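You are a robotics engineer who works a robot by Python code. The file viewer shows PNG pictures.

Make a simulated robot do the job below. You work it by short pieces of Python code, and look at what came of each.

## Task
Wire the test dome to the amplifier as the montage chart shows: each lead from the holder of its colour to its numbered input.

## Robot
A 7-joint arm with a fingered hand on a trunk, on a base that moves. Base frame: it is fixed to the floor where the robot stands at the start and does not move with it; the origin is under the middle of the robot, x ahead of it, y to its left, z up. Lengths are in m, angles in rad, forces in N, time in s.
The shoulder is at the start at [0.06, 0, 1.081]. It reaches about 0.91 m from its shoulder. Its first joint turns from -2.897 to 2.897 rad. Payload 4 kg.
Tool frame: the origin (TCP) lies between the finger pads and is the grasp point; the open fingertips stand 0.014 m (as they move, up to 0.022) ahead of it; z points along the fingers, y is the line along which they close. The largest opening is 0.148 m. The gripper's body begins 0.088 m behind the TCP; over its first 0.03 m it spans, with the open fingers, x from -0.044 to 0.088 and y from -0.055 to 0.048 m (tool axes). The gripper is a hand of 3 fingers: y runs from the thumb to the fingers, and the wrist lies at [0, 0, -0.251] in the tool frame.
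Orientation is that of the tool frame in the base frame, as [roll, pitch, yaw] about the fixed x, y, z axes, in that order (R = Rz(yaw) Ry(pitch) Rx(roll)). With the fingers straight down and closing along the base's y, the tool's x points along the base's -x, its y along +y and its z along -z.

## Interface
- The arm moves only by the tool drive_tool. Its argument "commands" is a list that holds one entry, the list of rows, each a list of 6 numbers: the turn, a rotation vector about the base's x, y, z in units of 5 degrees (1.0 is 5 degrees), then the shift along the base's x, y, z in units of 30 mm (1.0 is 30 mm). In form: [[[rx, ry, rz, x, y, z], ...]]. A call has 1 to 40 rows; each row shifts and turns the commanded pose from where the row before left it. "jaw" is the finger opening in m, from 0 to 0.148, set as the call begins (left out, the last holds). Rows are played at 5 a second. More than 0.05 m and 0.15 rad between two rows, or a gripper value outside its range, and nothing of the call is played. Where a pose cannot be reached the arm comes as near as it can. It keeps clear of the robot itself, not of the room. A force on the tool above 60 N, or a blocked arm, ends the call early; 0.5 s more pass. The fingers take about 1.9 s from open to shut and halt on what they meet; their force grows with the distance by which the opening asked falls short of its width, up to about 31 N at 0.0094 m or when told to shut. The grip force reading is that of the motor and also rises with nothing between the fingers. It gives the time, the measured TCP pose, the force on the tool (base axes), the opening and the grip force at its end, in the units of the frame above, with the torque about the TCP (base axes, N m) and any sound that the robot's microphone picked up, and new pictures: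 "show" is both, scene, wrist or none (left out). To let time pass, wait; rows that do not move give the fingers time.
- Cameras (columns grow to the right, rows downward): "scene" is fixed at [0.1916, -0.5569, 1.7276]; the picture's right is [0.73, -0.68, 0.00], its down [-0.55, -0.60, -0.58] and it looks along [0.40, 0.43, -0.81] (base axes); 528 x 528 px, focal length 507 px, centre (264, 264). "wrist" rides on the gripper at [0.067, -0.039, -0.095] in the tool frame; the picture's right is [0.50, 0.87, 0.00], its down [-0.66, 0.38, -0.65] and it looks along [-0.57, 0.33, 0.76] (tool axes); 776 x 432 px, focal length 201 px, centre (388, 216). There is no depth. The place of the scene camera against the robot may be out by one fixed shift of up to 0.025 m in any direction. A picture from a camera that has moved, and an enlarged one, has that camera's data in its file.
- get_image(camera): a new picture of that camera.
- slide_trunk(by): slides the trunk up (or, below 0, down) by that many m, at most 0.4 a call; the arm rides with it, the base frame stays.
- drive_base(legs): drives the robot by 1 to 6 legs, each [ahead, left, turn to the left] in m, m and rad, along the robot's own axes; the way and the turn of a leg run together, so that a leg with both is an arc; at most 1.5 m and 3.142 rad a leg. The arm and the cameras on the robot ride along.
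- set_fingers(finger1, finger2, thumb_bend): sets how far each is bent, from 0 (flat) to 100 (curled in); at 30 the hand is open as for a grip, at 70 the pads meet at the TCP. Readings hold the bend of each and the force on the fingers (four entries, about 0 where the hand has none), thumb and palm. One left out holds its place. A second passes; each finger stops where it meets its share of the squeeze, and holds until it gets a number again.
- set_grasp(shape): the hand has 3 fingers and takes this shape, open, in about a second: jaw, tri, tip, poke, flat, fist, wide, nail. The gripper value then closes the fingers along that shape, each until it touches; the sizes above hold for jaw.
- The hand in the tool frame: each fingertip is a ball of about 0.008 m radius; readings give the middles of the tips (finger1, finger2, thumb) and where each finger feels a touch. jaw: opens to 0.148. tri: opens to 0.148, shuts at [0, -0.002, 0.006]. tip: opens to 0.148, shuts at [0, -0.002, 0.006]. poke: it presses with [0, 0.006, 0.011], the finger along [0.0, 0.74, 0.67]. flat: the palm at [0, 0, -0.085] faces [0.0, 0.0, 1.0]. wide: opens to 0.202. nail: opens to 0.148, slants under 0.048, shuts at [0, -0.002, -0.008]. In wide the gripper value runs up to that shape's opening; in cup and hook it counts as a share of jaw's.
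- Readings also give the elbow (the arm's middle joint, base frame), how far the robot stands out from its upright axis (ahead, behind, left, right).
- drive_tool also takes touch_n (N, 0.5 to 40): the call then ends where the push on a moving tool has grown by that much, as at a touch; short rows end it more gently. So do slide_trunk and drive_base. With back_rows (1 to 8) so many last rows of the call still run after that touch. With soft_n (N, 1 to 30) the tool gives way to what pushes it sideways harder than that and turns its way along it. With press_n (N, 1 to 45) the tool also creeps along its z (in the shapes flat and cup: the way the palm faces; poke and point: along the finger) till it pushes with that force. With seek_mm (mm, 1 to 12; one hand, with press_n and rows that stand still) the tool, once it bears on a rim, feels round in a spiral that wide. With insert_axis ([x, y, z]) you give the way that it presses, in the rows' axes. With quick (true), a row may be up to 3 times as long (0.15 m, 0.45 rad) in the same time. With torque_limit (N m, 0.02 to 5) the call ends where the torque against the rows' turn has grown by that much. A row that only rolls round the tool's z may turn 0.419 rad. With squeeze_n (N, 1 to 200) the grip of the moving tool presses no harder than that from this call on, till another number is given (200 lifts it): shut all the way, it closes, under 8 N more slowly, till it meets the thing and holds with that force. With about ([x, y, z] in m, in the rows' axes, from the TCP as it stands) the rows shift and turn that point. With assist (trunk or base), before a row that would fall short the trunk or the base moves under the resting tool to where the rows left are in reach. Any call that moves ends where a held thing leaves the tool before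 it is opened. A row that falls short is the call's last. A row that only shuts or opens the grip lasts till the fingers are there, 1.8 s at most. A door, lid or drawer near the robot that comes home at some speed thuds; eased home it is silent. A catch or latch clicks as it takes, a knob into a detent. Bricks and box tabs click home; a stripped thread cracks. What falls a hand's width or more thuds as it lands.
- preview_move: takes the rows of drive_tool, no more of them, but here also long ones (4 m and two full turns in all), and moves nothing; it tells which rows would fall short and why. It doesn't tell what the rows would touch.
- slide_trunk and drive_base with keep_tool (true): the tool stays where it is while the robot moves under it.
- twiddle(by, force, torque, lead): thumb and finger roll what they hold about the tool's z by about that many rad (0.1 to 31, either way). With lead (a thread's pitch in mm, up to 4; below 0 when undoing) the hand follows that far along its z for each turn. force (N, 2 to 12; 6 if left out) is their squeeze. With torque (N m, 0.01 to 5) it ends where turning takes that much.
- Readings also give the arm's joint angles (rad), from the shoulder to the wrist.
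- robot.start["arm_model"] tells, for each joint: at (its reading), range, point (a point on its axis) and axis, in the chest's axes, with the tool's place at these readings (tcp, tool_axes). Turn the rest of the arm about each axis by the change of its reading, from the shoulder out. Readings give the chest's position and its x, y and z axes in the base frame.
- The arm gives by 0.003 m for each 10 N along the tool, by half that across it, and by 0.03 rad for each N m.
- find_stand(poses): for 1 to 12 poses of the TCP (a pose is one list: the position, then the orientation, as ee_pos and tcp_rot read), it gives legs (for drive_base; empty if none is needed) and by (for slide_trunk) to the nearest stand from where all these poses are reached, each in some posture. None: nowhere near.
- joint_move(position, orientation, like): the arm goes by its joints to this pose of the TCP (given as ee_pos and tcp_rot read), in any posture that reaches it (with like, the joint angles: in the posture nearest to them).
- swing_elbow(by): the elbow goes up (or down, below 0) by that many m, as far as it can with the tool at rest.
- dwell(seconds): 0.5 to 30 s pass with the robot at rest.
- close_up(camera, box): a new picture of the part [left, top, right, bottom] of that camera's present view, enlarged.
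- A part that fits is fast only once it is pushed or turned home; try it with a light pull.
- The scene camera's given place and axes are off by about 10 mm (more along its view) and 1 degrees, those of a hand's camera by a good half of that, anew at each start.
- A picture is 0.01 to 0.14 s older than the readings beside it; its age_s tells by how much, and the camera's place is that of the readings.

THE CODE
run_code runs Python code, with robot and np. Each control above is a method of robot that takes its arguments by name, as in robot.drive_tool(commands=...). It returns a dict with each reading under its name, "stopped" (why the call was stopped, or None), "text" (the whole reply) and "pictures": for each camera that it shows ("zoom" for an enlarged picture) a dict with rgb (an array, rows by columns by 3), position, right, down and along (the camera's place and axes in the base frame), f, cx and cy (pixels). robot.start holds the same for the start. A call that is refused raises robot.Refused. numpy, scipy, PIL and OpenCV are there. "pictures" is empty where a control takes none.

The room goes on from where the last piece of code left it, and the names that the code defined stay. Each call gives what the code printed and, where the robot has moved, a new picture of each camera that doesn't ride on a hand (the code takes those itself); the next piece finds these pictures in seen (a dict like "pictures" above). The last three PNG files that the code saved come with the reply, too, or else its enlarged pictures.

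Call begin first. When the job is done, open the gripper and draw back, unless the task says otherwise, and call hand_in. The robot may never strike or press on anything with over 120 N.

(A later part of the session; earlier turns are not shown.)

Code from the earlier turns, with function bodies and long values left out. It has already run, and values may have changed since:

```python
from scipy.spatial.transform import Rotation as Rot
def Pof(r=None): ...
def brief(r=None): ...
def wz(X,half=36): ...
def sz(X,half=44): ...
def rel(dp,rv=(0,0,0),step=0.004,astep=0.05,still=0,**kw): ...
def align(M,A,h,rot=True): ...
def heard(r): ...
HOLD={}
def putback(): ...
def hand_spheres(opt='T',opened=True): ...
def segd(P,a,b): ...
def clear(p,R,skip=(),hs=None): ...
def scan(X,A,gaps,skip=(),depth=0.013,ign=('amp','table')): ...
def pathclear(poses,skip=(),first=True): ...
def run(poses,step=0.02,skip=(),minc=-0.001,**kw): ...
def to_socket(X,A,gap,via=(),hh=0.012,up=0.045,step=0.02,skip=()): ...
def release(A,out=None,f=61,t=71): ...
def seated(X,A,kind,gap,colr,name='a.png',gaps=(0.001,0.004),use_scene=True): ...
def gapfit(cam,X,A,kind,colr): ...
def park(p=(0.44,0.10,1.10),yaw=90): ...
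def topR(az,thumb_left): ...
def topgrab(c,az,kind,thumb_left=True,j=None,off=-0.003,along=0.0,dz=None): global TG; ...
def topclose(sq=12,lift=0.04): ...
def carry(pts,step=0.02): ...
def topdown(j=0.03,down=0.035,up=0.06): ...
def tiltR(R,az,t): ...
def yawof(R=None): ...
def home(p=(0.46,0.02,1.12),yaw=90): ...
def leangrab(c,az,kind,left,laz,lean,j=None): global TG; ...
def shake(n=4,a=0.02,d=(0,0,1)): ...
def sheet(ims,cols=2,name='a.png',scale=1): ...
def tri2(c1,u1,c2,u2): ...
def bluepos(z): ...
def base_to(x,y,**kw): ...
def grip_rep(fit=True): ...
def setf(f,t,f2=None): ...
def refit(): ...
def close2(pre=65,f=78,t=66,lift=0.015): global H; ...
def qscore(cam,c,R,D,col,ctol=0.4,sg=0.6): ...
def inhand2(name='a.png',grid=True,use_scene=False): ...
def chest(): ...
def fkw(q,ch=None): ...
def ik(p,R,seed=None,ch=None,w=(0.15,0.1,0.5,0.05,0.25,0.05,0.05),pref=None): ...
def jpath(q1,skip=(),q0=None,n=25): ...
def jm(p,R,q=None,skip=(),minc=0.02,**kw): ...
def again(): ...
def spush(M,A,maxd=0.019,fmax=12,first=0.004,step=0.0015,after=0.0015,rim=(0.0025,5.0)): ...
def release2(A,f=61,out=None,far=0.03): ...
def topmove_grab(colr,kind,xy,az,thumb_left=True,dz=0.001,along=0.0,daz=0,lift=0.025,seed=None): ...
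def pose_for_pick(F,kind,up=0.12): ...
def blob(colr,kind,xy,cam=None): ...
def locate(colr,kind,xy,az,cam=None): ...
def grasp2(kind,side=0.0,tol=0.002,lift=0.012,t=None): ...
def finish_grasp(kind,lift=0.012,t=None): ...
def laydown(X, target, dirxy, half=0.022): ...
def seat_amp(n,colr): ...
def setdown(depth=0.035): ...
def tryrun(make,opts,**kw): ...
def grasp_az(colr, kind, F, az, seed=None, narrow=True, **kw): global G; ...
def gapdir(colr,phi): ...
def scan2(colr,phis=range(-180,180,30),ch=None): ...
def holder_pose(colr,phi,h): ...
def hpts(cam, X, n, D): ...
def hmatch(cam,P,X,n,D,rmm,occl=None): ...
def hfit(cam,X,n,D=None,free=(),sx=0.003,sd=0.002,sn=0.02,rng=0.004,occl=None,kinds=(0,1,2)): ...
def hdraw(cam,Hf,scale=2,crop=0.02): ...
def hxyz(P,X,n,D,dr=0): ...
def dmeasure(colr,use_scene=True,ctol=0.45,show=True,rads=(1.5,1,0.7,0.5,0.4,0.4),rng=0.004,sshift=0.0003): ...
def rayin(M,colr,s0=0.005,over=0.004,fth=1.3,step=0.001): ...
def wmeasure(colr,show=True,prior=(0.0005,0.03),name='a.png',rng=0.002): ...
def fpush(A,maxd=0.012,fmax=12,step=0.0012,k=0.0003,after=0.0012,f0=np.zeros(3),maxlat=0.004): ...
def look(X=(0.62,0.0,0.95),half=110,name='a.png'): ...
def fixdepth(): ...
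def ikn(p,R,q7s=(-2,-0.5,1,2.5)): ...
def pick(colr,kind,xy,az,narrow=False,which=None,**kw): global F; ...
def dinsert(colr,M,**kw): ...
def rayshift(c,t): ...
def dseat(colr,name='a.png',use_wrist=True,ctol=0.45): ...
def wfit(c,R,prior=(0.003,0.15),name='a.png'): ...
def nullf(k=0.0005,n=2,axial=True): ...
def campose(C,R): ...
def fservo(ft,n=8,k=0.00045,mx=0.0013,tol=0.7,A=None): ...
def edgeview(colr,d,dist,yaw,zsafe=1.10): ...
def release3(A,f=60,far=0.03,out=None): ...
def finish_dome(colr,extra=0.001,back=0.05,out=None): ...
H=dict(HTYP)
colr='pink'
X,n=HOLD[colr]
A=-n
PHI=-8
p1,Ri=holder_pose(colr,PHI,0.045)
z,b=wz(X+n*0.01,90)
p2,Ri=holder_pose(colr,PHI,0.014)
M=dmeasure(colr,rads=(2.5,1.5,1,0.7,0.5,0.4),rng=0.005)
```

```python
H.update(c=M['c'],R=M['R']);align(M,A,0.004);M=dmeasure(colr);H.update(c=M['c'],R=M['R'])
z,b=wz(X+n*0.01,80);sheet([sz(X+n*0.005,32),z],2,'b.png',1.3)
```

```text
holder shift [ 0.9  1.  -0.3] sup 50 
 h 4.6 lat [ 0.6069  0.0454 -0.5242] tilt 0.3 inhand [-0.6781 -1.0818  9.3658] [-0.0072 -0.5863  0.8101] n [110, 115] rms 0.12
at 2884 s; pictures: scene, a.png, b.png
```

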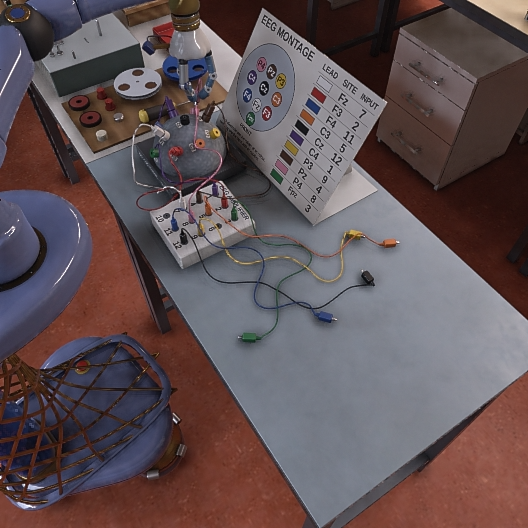

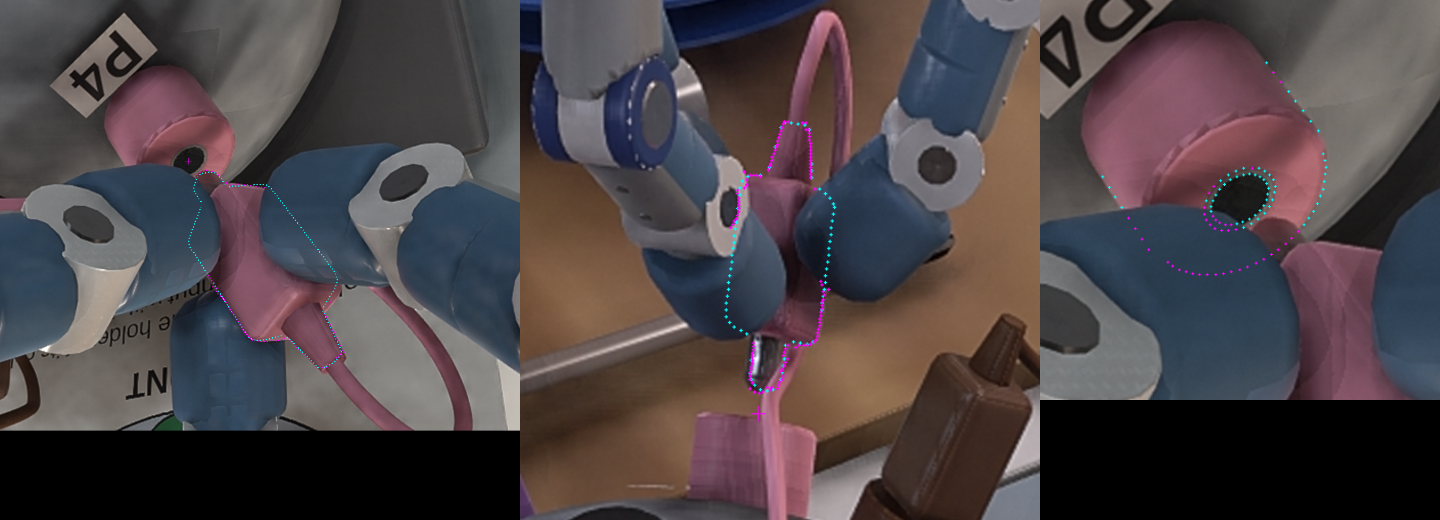

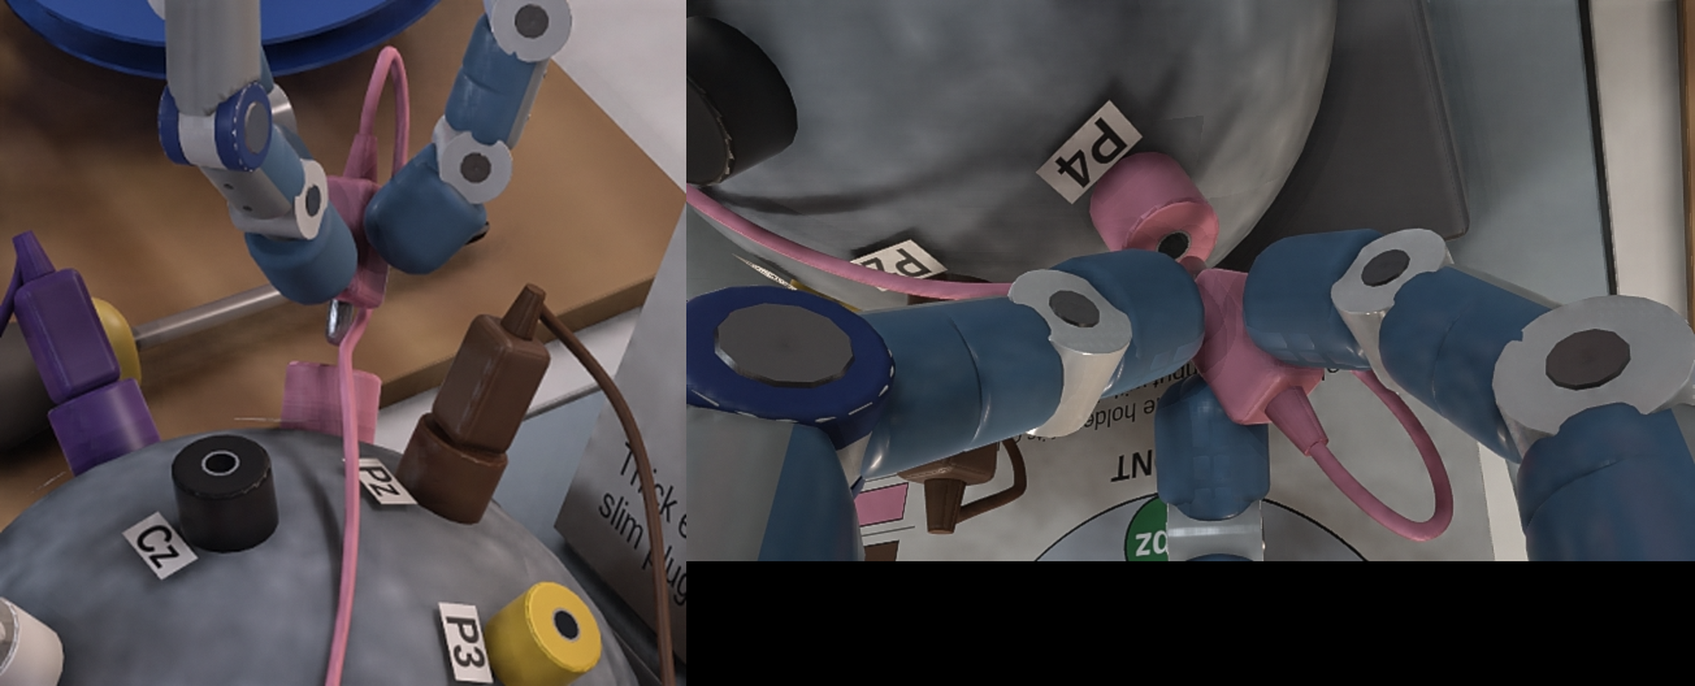

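```python
scan2('pink',range(-45,-20,5))
PHI=-35;dh=gapdir(colr,0);vb=gapdir(colr,-90)
pa,Ra=holder_pose(colr,-8,0.03);pb,Ri=holder_pose(colr,PHI,0.03)
run([(pa,Ra),(pb,Ri),(pb+dh*0.025+vb*0.02,Ri)],step=0.006,skip=(colr,));brief();grip_rep(False)
z,b=wz(X+n*0.01,90);sheet([sz(np.array([0.73,0.25,0.98]),50),z],2,'a.png',1.3)
```

```text
-45 gap az -20 tilt 29 wrist [0.76 0.42 1.19] yaw 89 [('p_purple', 15), ('dome', 24), ('p_brown', 27)]
-40 gap az -15 tilt 27 wrist [0.76 0.41 1.2 ] yaw 94 [('p_purple', 18), ('dome', 24), ('p_brown', 27)]
-35 gap az -10 tilt 24 wrist [0.76 0.4  1.2 ] yaw 98 [('p_purple', 22), ('dome', 24), ('p_brown', 28)]
-30 gap az -5 tilt 21 wrist [0.76 0.39 1.21] yaw 102 [('dome', 24), ('p_purple', 25), ('p_brown', 29)]
-25 gap az 1 tilt 18 wrist [0.76 0.37 1.21] yaw 106 [('dome', 24), ('p_purple', 29), ('p_brown', 30)]
every row is in reach
path [('dome', 40, 0), ('p_purple', 45, 0), ('p_brown', 46, 0), ('h_purple', 50, 0)]
t=2888 pos [0.805, 0.3089, 0.984] rot [-3.082, 0.408, 1.71] F [-0.9, 0.6, -0.6] M [-0.01, -0.02, 0.02] q [-0.71, 1.442, -1.567, 0.726, -2.073, -1.656, 2.971] stopped: None
  t=2888 bend [69.0, 69.0, 63.0] ff [9.3, 9.3, 0.0] w 0.0068 contacts (along, below centre) mm [(-4.8, -2.6), (-4.1, -2.6), None]
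at 2888 s; pictures: scene, a.png
```

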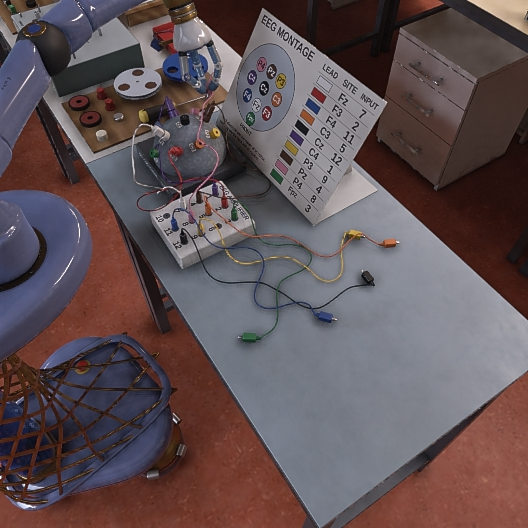

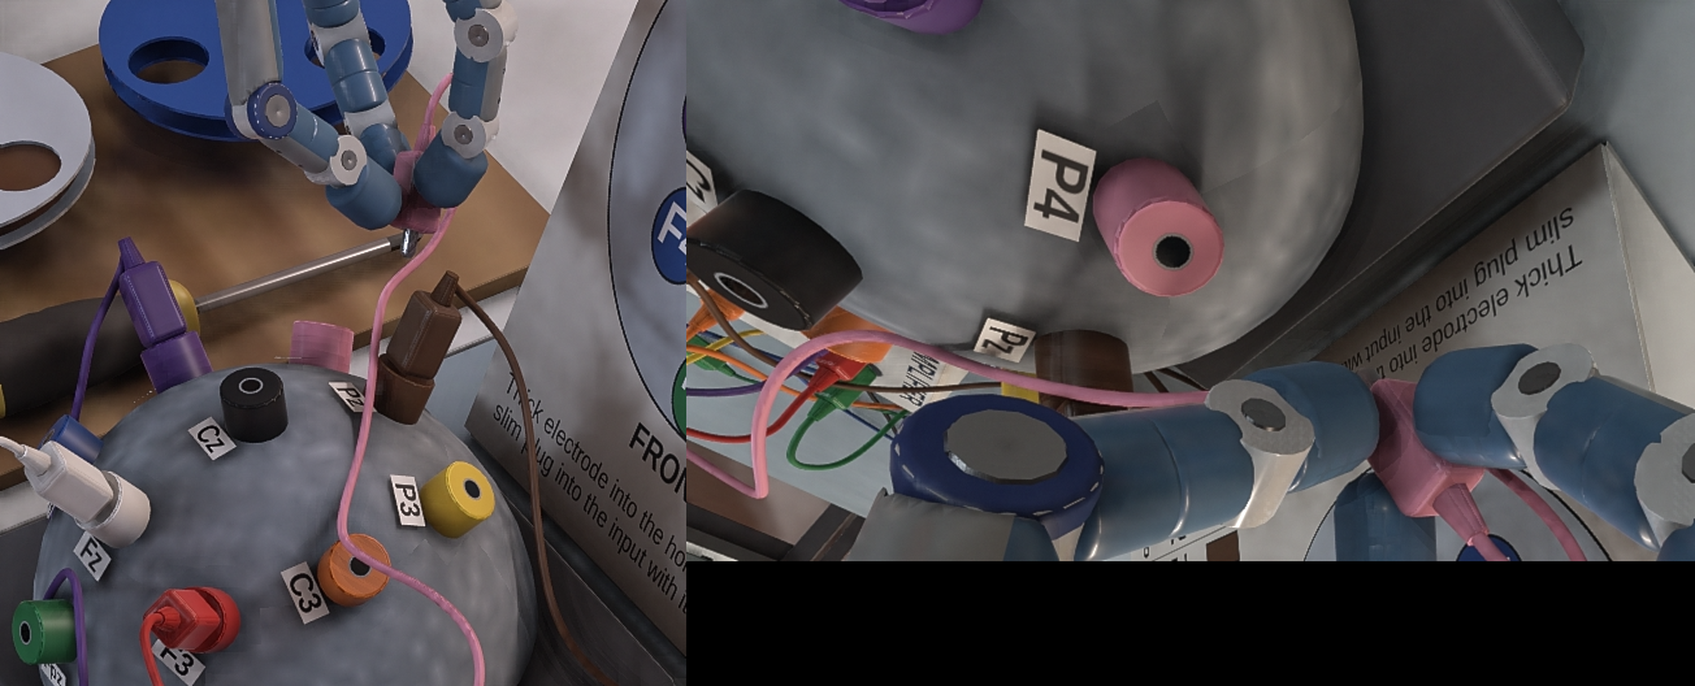

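```python
p2,Ri=holder_pose(colr,PHI,0.014);run([(p2+dh*0.012+vb*0.008,Ri),(p2,Ri)],step=0.005,skip=(colr,));brief()
M=dmeasure(colr,rads=(2.5,1.5,1,0.7,0.5,0.4),rng=0.005,show=False)
H.update(c=M['c'],R=M['R']);align(M,A,0.004);M=dmeasure(colr);H.update(c=M['c'],R=M['R'])
z,b=wz(X+n*0.01,80);sheet([sz(X+n*0.005,32),z],2,'b.png',1.3)
```

```text
every row is in reach
path [('p_purple', 37, 1), ('p_brown', 43, 1), ('dome', 47, 1), ('h_purple', 53, 1)]
t=2891 pos [0.771, 0.3079, 0.9888] rot [-3.075, 0.406, 1.714] F [0.2, 0.1, 0.0] M [0.0, -0.01, 0.0] q [-0.866, 1.424, -1.587, 1.002, -2.094, -1.613, 2.854] stopped: None
holder shift [-1.   0.1 -0.2] sup 80 
 h 13.2 lat [ 0.747  -0.4538 -0.3556] tilt 0.7 inhand [-1.1033 -1.1844 10.3067] [-0.0002 -0.5872  0.8094] n [111, 130] rms 0.13
holder shift [-0.7  0.2 -0.4] sup 56 
 h 3.5 lat [ 0.4173 -0.8672  0.15  ] tilt 0.2 inhand [-0.9307 -1.2127  9.9646] [-0.0016 -0.5902  0.8073] n [111, 130] rms 0.13
at 2892 s; pictures: scene, a.png, b.png
```

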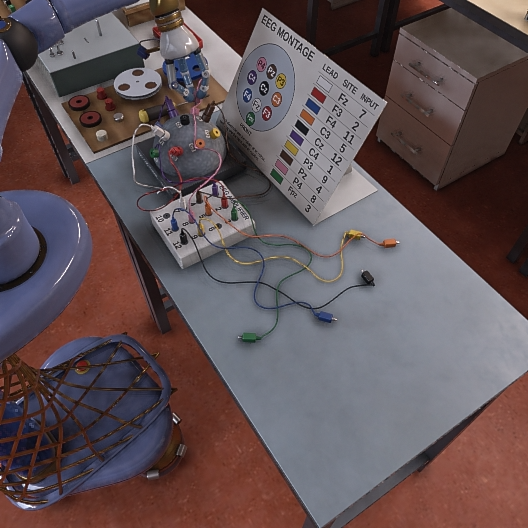

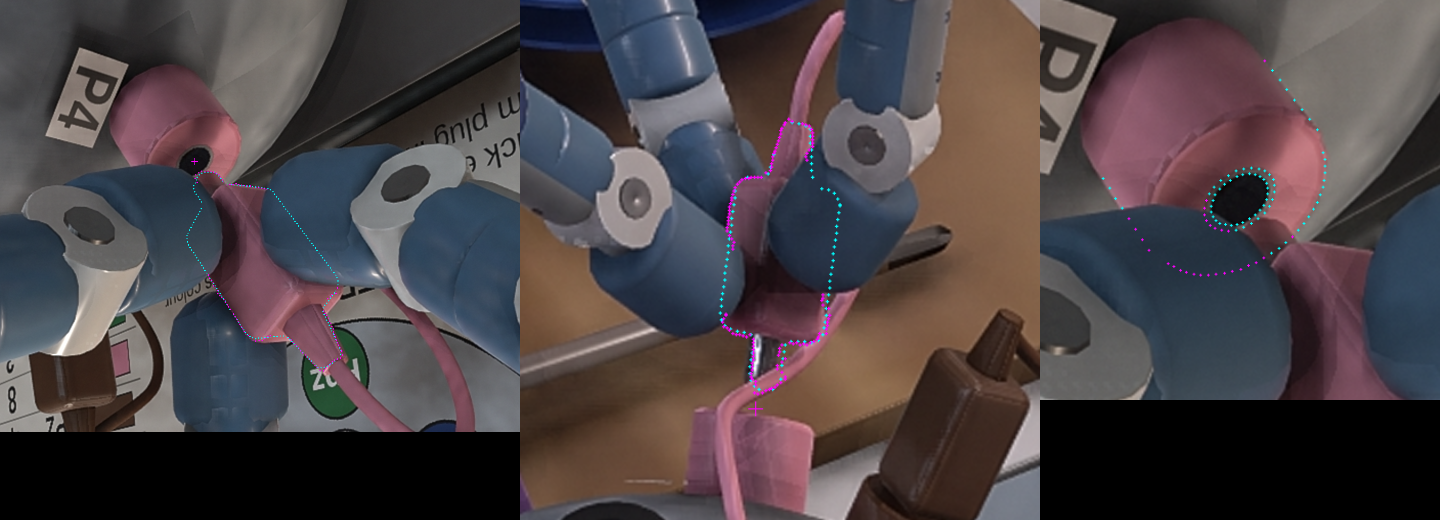

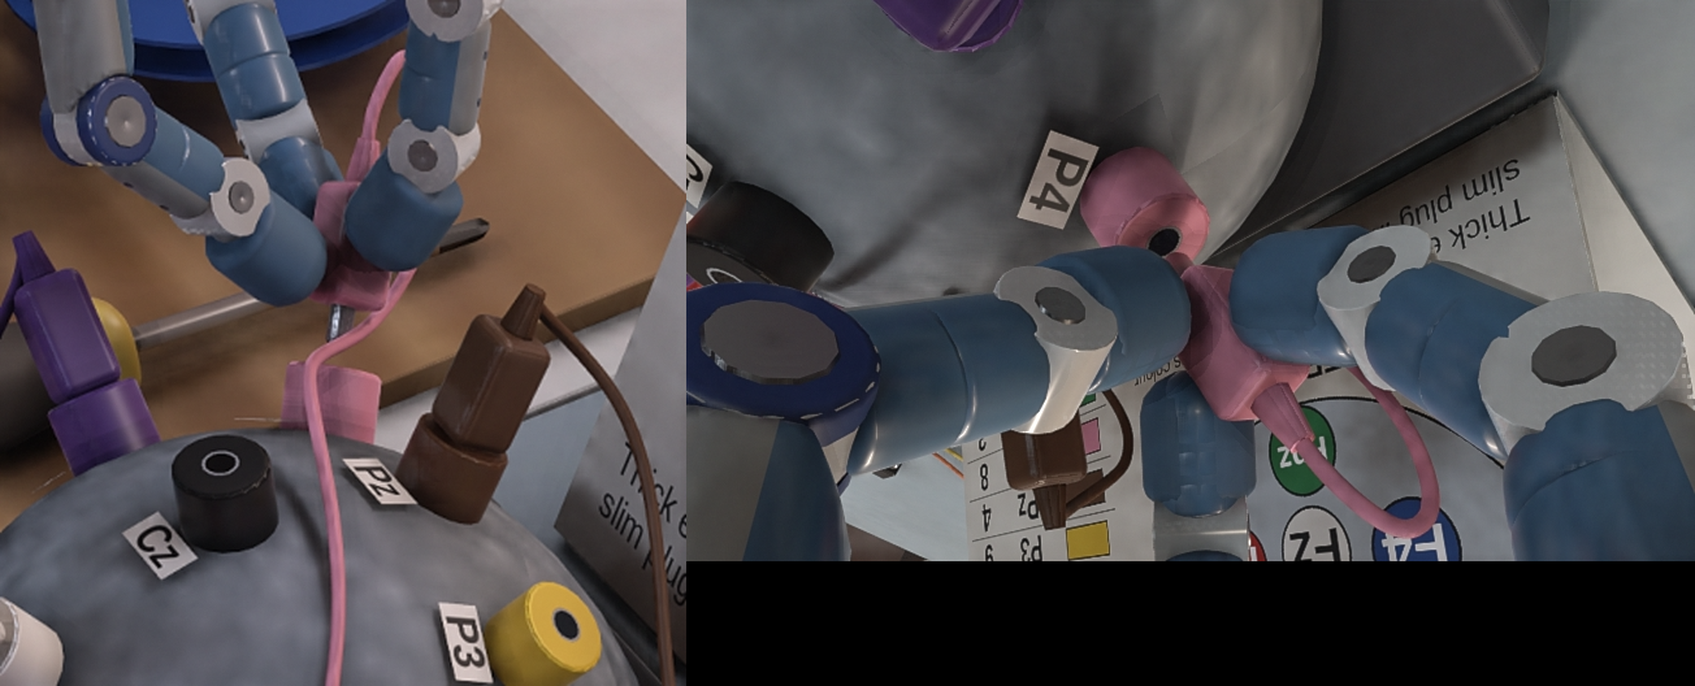

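```python
align(M,A,-0.001,rot=False)
ok=fpush(A,maxd=0.0044,fmax=11,step=0.0015,after=0.0015);print(ok)
z,b=wz(X+n*0.005,50);sheet([sz(X+n*0.005,18),z],2,'b.png',1.3)
```

```text
d 0.6 fa 0.5 fl [ 0.2 -0.5  0.1] [8.9, 9.4, 0.1] [] 
d 0.4 fa 0.8 fl [-0.1 -0.6  0.4] [9.0, 9.5, 0.1] [] 
d 2.0 fa 2.7 fl [ 0.1 -0.5  0.2] [9.5, 9.6, 0.1] [] 
False
at 2897 s; pictures: scene, b.png
```

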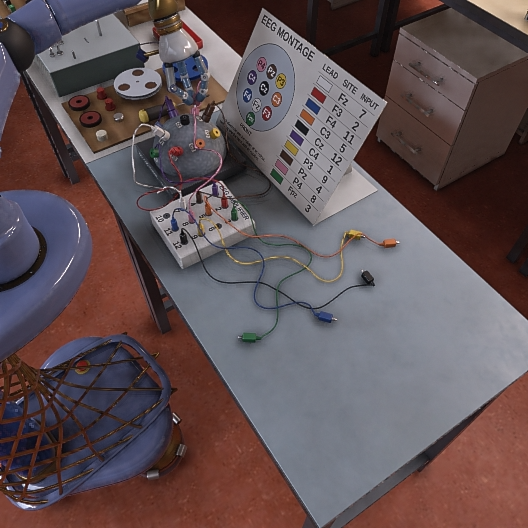

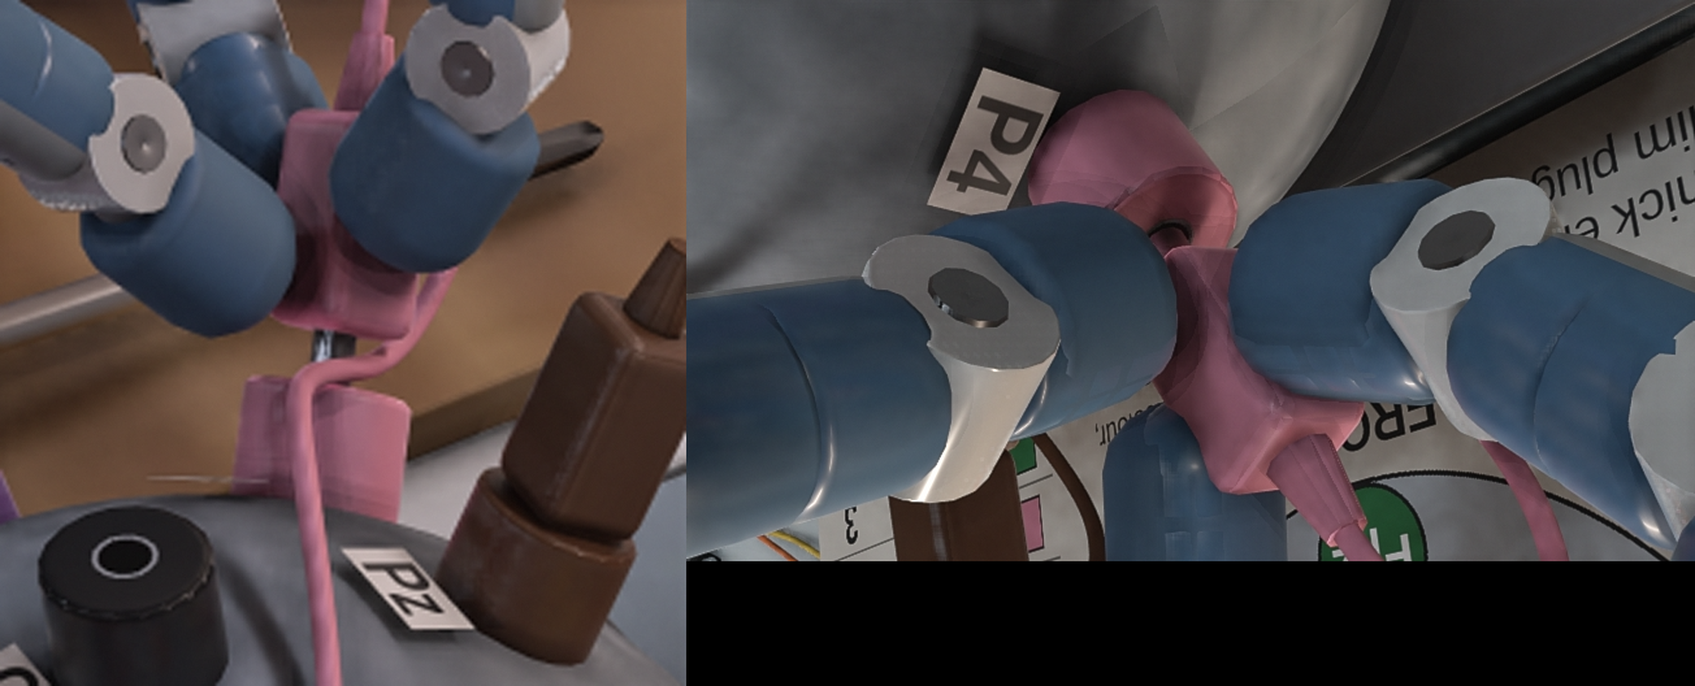

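```python
r=rel(n*0.012,step=0.0015,still=2);print(r['wrist_force'],heard(r));grip_rep(False)
_,Rb=holder_pose(colr,-15,0.03)
def mk(x2,z2,x3):
    return [((0.785,0.31,1.03),Rb),((x2,0.25,z2),Rb),((x3,0.225,1.06),Rb),((x3,0.245,1.015),Rb)]
o=tryrun(mk,[(0.78,1.09,0.81),(0.77,1.08,0.805),(0.77,1.07,0.80)],step=0.007,skip=(colr,),minc=0.008);brief();grip_rep(False)
z,b=wz(np.array([0.75,0.22,0.96]),120);sheet([sz(np.array([0.73,0.2,0.98]),65),z],2,'a.png',1.3)
```

```text
[-0.8, 0.1, 0.8] []
  t=2899 bend [70.0, 69.0, 63.0] ff [9.1, 9.2, 0.1] w 0.0056 contacts (along, below centre) mm [(-6.0, -2.4), (-4.1, -1.7), None]
option (0.78, 1.09, 0.81)
every row is in reach
path [('p_brown', 28, 3), ('p_purple', 36, 0), ('dome', 44, 0), ('h_purple', 50, 0)]
t=2908 pos [0.8107, 0.2465, 1.0161] rot [-3.009, 0.18, 1.987] F [-0.8, 0.3, -0.9] M [0.01, 0.01, -0.01] q [-0.572, 1.314, -1.468, 0.791, -2.049, -1.681, 2.508] stopped: None
  t=2908 bend [70.0, 69.0, 63.0] ff [9.2, 9.1, 0.0] w 0.0056 contacts (along, below centre) mm [(-5.8, -2.2), (-4.6, -0.7), None]
at 2908 s; pictures: scene, a.png
```

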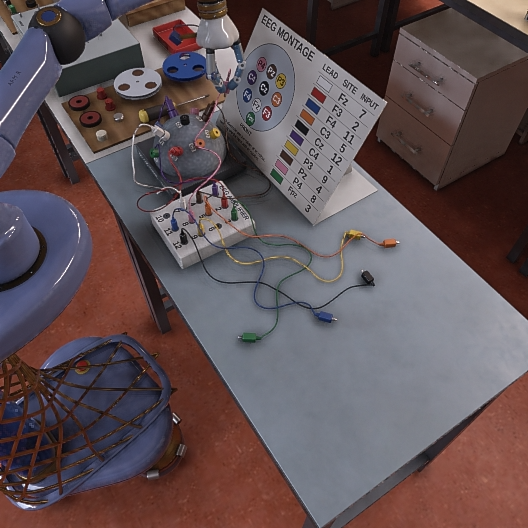

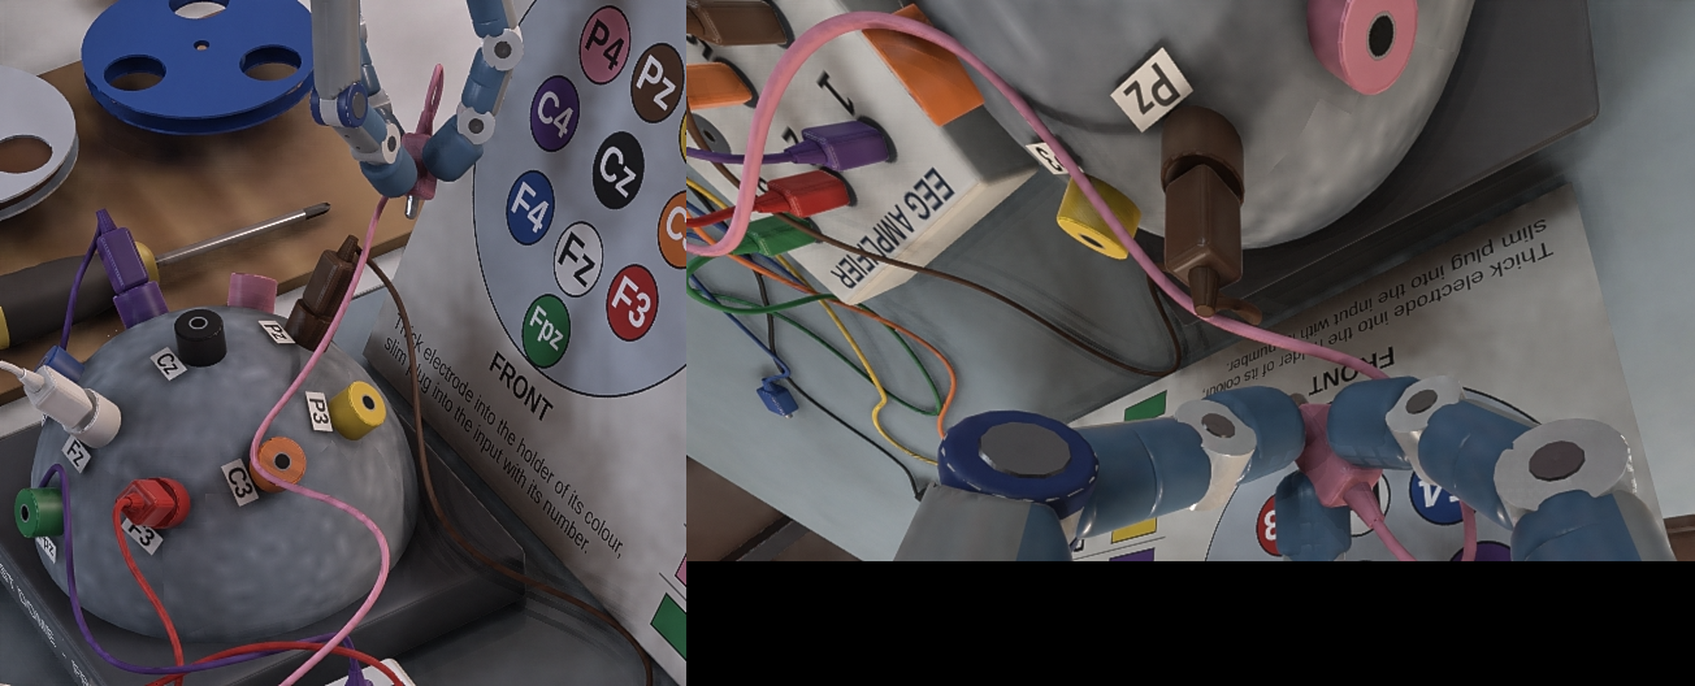

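```python
PHI=-15;p2,Ri=holder_pose(colr,PHI,0.014)
run([((0.812,0.275,0.995),Ri),((0.795,0.305,0.99),Ri),(p2,Ri)],step=0.005,skip=(colr,));brief();grip_rep(False)
M=dmeasure(colr,rads=(2.5,1.5,1,0.7,0.5,0.4),rng=0.005)
z,b=wz(X+n*0.01,90);sheet([sz(np.array([0.74,0.25,0.98]),45),z],2,'b.png',1.3)
```

```text
every row is in reach
path [('p_brown', 29, 0), ('p_purple', 47, 2), ('dome', 48, 2), ('chart', 48, 0)]
t=2913 pos [0.7715, 0.3077, 0.9899] rot [-3.011, 0.18, 1.984] F [0.5, 0.3, -0.1] M [0.01, -0.03, 0.0] q [-0.803, 1.328, -1.475, 1.04, -2.049, -1.609, 2.517] stopped: None
  t=2913 bend [70.0, 69.0, 63.0] ff [9.0, 9.2, 0.0] w 0.0056 contacts (along, below centre) mm [(-5.6, -2.3), (-4.2, -1.7), None]
holder shift [ 0.   0.3 -0.2] sup 83 
 h 14.2 lat [ 2.0851 -0.2174 -1.5888] tilt 4.1 inhand [-1.4505  0.078   9.562 ] [ 0.0332 -0.5461  0.837 ] n [110, 116] rms 0.13
at 2913 s; pictures: scene, a.png, b.png
```

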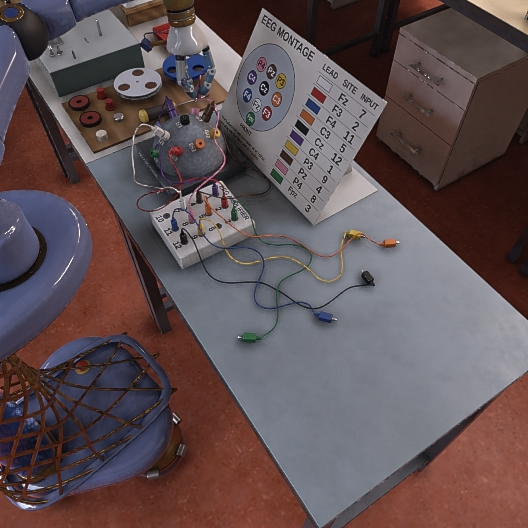

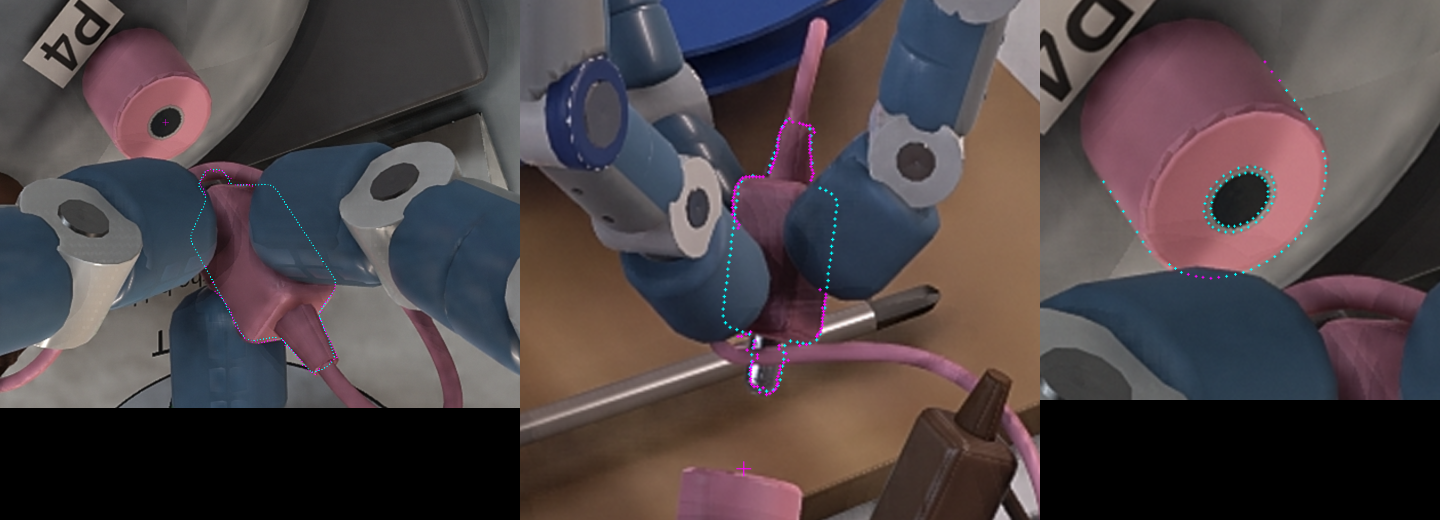

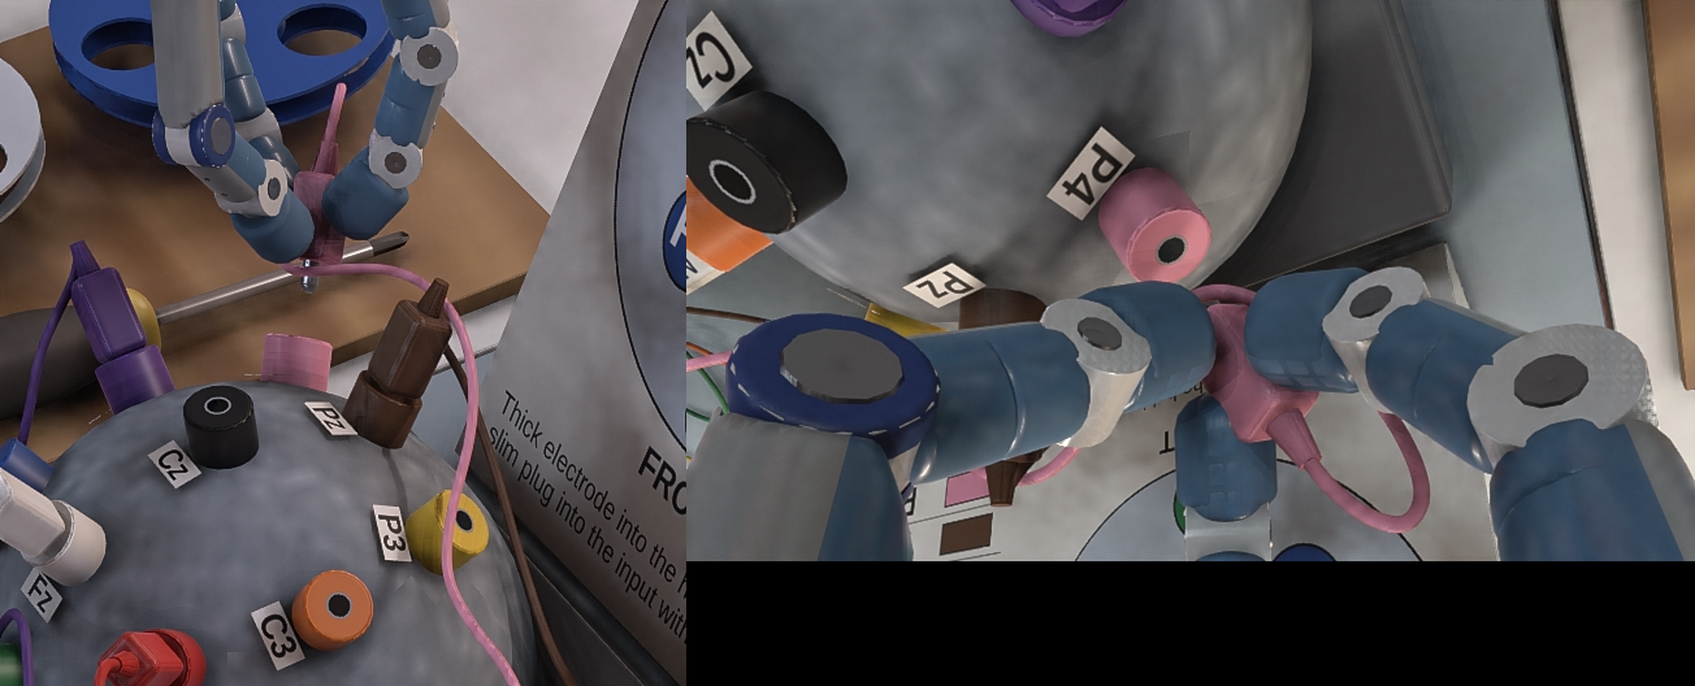

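```python
Rs=Rot.from_rotvec(np.cross(A,[0,0,-1.])/np.linalg.norm(np.cross(A,[0,0,-1.]))*np.radians(0)).as_matrix()@Ri
run([(p2+[0.005,0.005,0.03],Ri),(p2+[0.0,0.0,0.06],Ri)],step=0.006,skip=(colr,));brief();grip_rep(False)
z,b=wz(Pof(),90);sheet([sz(np.array([0.76,0.27,1.01]),45),z],2,'b.png',1.3)
```

```text
every row is in reach
path [('p_purple', 48, 0), ('p_brown', 49, 0), ('dome', 50, 0), ('h_purple', 57, 0)]
t=2916 pos [0.7737, 0.3084, 1.0509] rot [-3.001, 0.187, 1.994] F [0.0, -0.2, 0.2] M [-0.02, 0.02, 0.0] q [-0.749, 1.253, -1.504, 0.901, -2.094, -1.731, 2.548] stopped: None
  t=2916 bend [70.0, 69.0, 63.0] ff [8.9, 9.1, 0.1] w 0.0056 contacts (along, below centre) mm [(-4.9, -3.2), (-3.9, -1.9), None]
at 2916 s; pictures: scene, b.png
```

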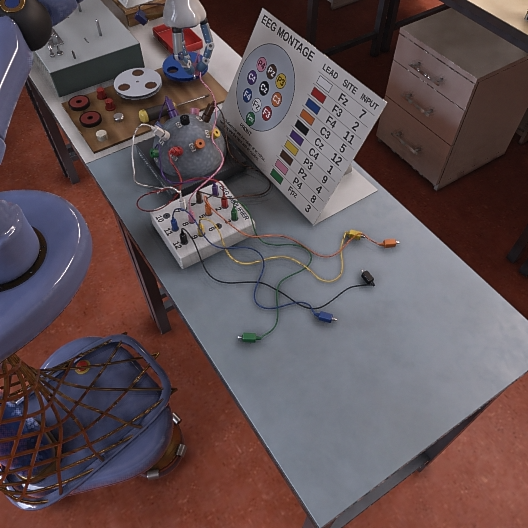

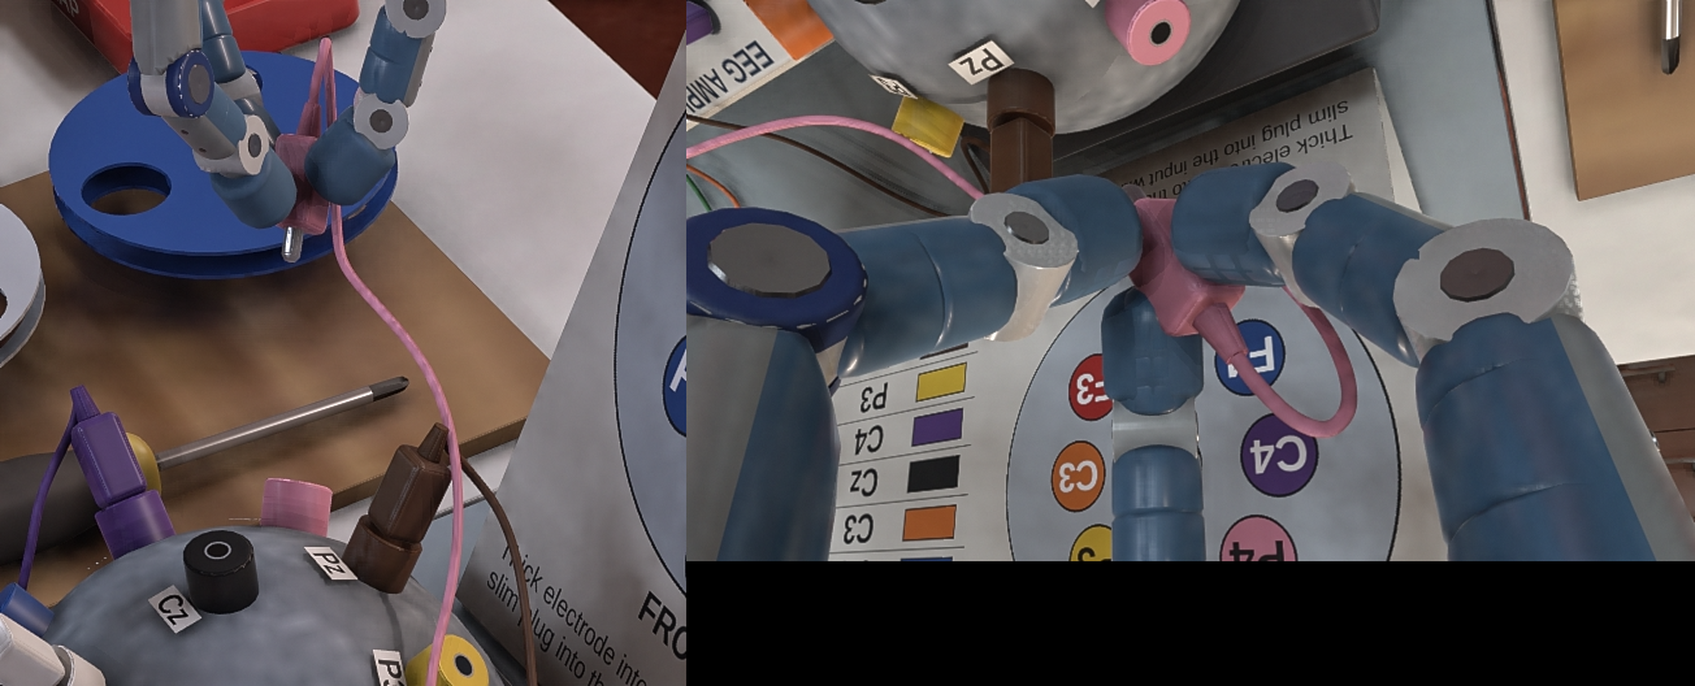

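```python
run([(p2+[-0.002,0.004,0.03],Ri),(p2,Ri)],step=0.005,skip=(colr,))
M=dmeasure(colr,rads=(2.5,1.5,1,0.7,0.5,0.4),rng=0.005,show=False)
H.update(c=M['c'],R=M['R']);align(M,A,0.004);M=dmeasure(colr);H.update(c=M['c'],R=M['R']);grip_rep(False)
```

```text
every row is in reach
path [('p_purple', 47, 1), ('p_brown', 47, 1), ('dome', 48, 1), ('h_purple', 56, 1)]
holder shift [-0.1  0.5 -0.3] sup 85 
 h 15.2 lat [ 1.4013 -2.3697  0.1958] tilt 2.1 inhand [-1.5596 -0.661   9.0757] [ 0.0271 -0.5924  0.8052] n [110, 116] rms 0.14
holder shift [-0.9  1.  -1. ] sup 57 
 h 4.2 lat [ 0.1223  0.1292 -0.1739] tilt 2.5 inhand [-1.5102  0.1583  9.4803] [ 0.0398 -0.5584  0.8286] n [113, 107] rms 0.14
  t=2921 bend [70.0, 69.0, 63.0] ff [8.9, 9.0, 0.1] w 0.0056 contacts (along, below centre) mm [(-4.5, -2.4), (-3.3, -2.2), None]
at 2921 s; pictures: scene, a.png
```

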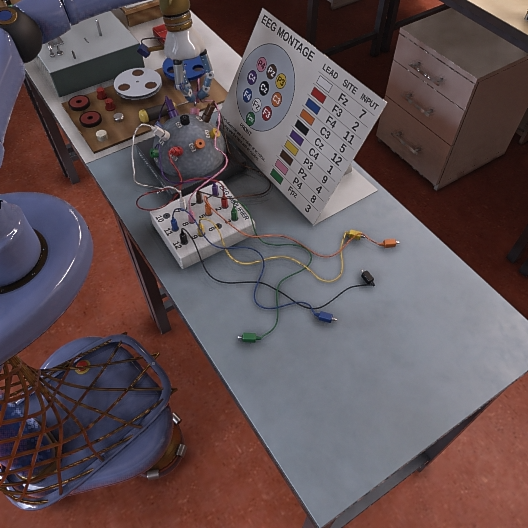

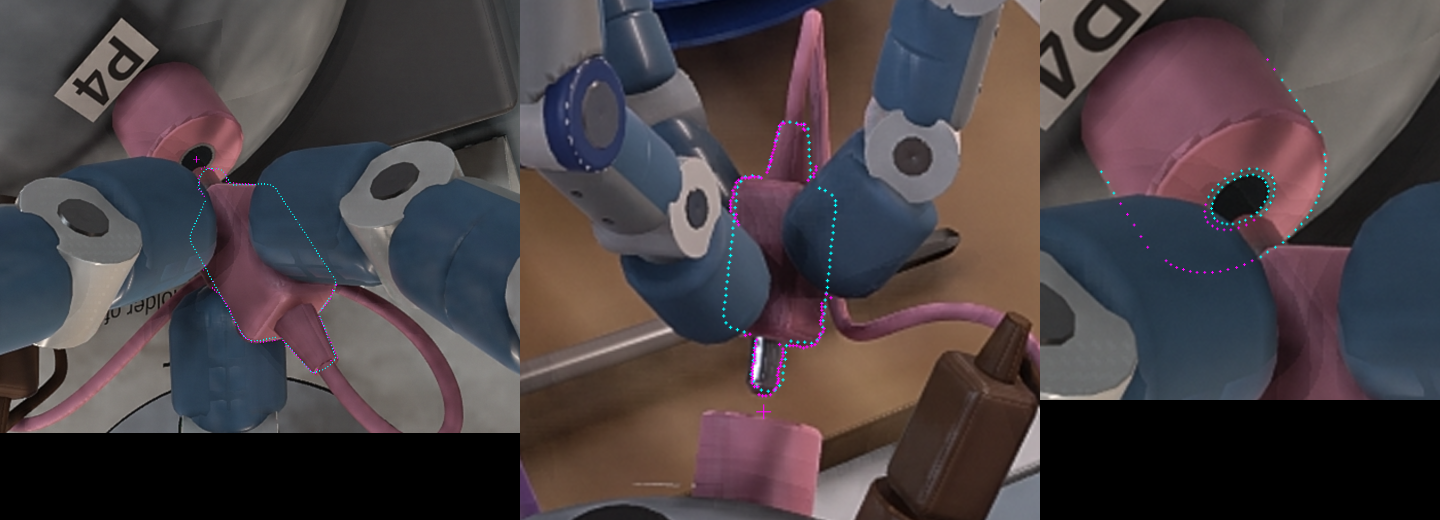

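```python
align(M,A,-0.001,rot=False)
ok=fpush(A,maxd=0.015,fmax=11,step=0.0015,after=0.0015);print(ok);grip_rep(False)
z,b=wz(X+n*0.01,50);sheet([z,sz(X+n*0.01,24)],2,'b.png')
```

```text
d 0.6 fa 1.5 fl [ 0.5 -0.  -0.4] [8.8, 9.1, 0.1] [] 
d 2.9 fa 2.6 fl [-0.2 -0.   0.2] [9.0, 9.2, 0.0] [] 
d 3.2 fa 3.4 fl [-0.   0.2 -0.1] [9.6, 9.4, 0.1] [] 
d 3.5 fa 4.6 fl [-0.1 -0.2  0.2] [9.6, 9.6, 0.1] [] 
d 5.0 fa 5.5 fl [ 0.2 -0.5  0.1] [10.3, 10.1, 0.0] [] 
d 5.4 fa 7.4 fl [-0.4  0.4  0.1] [10.5, 10.1, 0.0] [] 
d 7.4 fa 5.9 fl [-0.5  0.5  0.1] [10.5, 9.7, 0.0] [] 
d 11.5 fa 6.7 fl [-0.4  0.7 -0.1] [10.4, 9.9, 0.0] ['heard: snap'] 
after d 10.5 fa 7.7 []
True
  t=2932 bend [70.0, 69.0, 63.0] ff [10.5, 10.2, 0.0] w 0.0062 contacts (along, below centre) mm [(-4.6, -1.3), (-3.1, -0.6), None]
at 2932 s; pictures: scene, b.png
```

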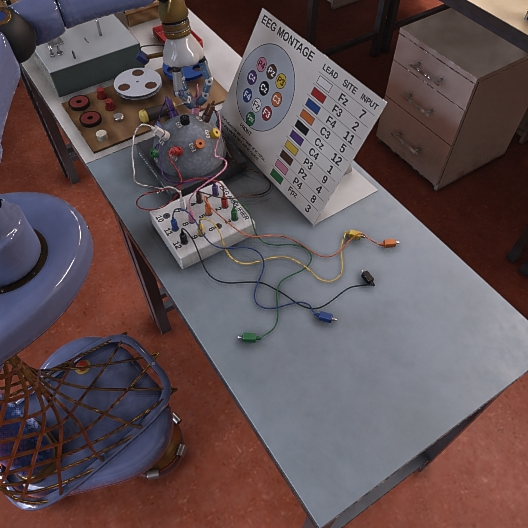

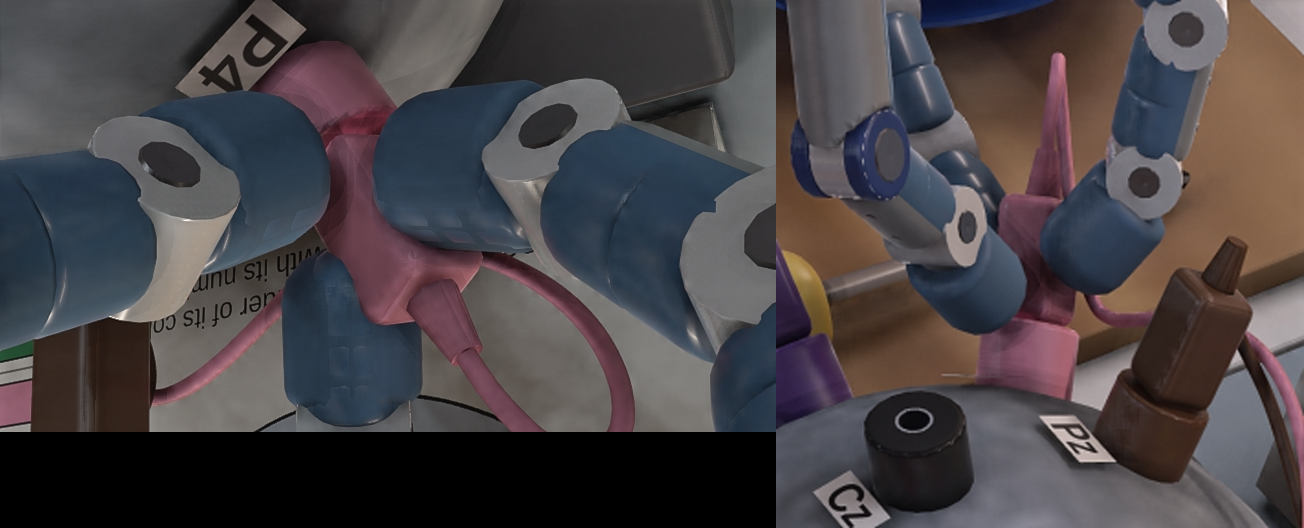

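```python
finish_dome('pink',extra=0.0012)
Xb,nb=HOLD['brown'];sheet([gapfit(sz(Xb+nb*0.012,30),Xb,-nb,'thick','brown'),sz(X+n*0.003,10)],2,'b.png')
```

```text
press 10.5 []
unloaded 10.4 -> [2.52, 2.68, 1.96] []
[60.0, 60.0, 60.0] [0.0, 0.0, 0.0, 0.0, 0.0, 0.0] [-0.6, -0.4, 0.4] [] [-0.0001, -0.0255, 0.0063]
[0.4, 0.0, 0.1] None []
[0.4, 0.0, -0.3] None []
every row is in reach
path [('p_purple', 44, 0), ('p_brown', 48, 0), ('dome', 58, 0), ('h_purple', 58, 0)]
pink gap -1.2 score 0.50
pink gap -1.0 score 0.49
brown gap 0.2 score 0.67
at 2942 s; pictures: scene, a.png, b.png
```

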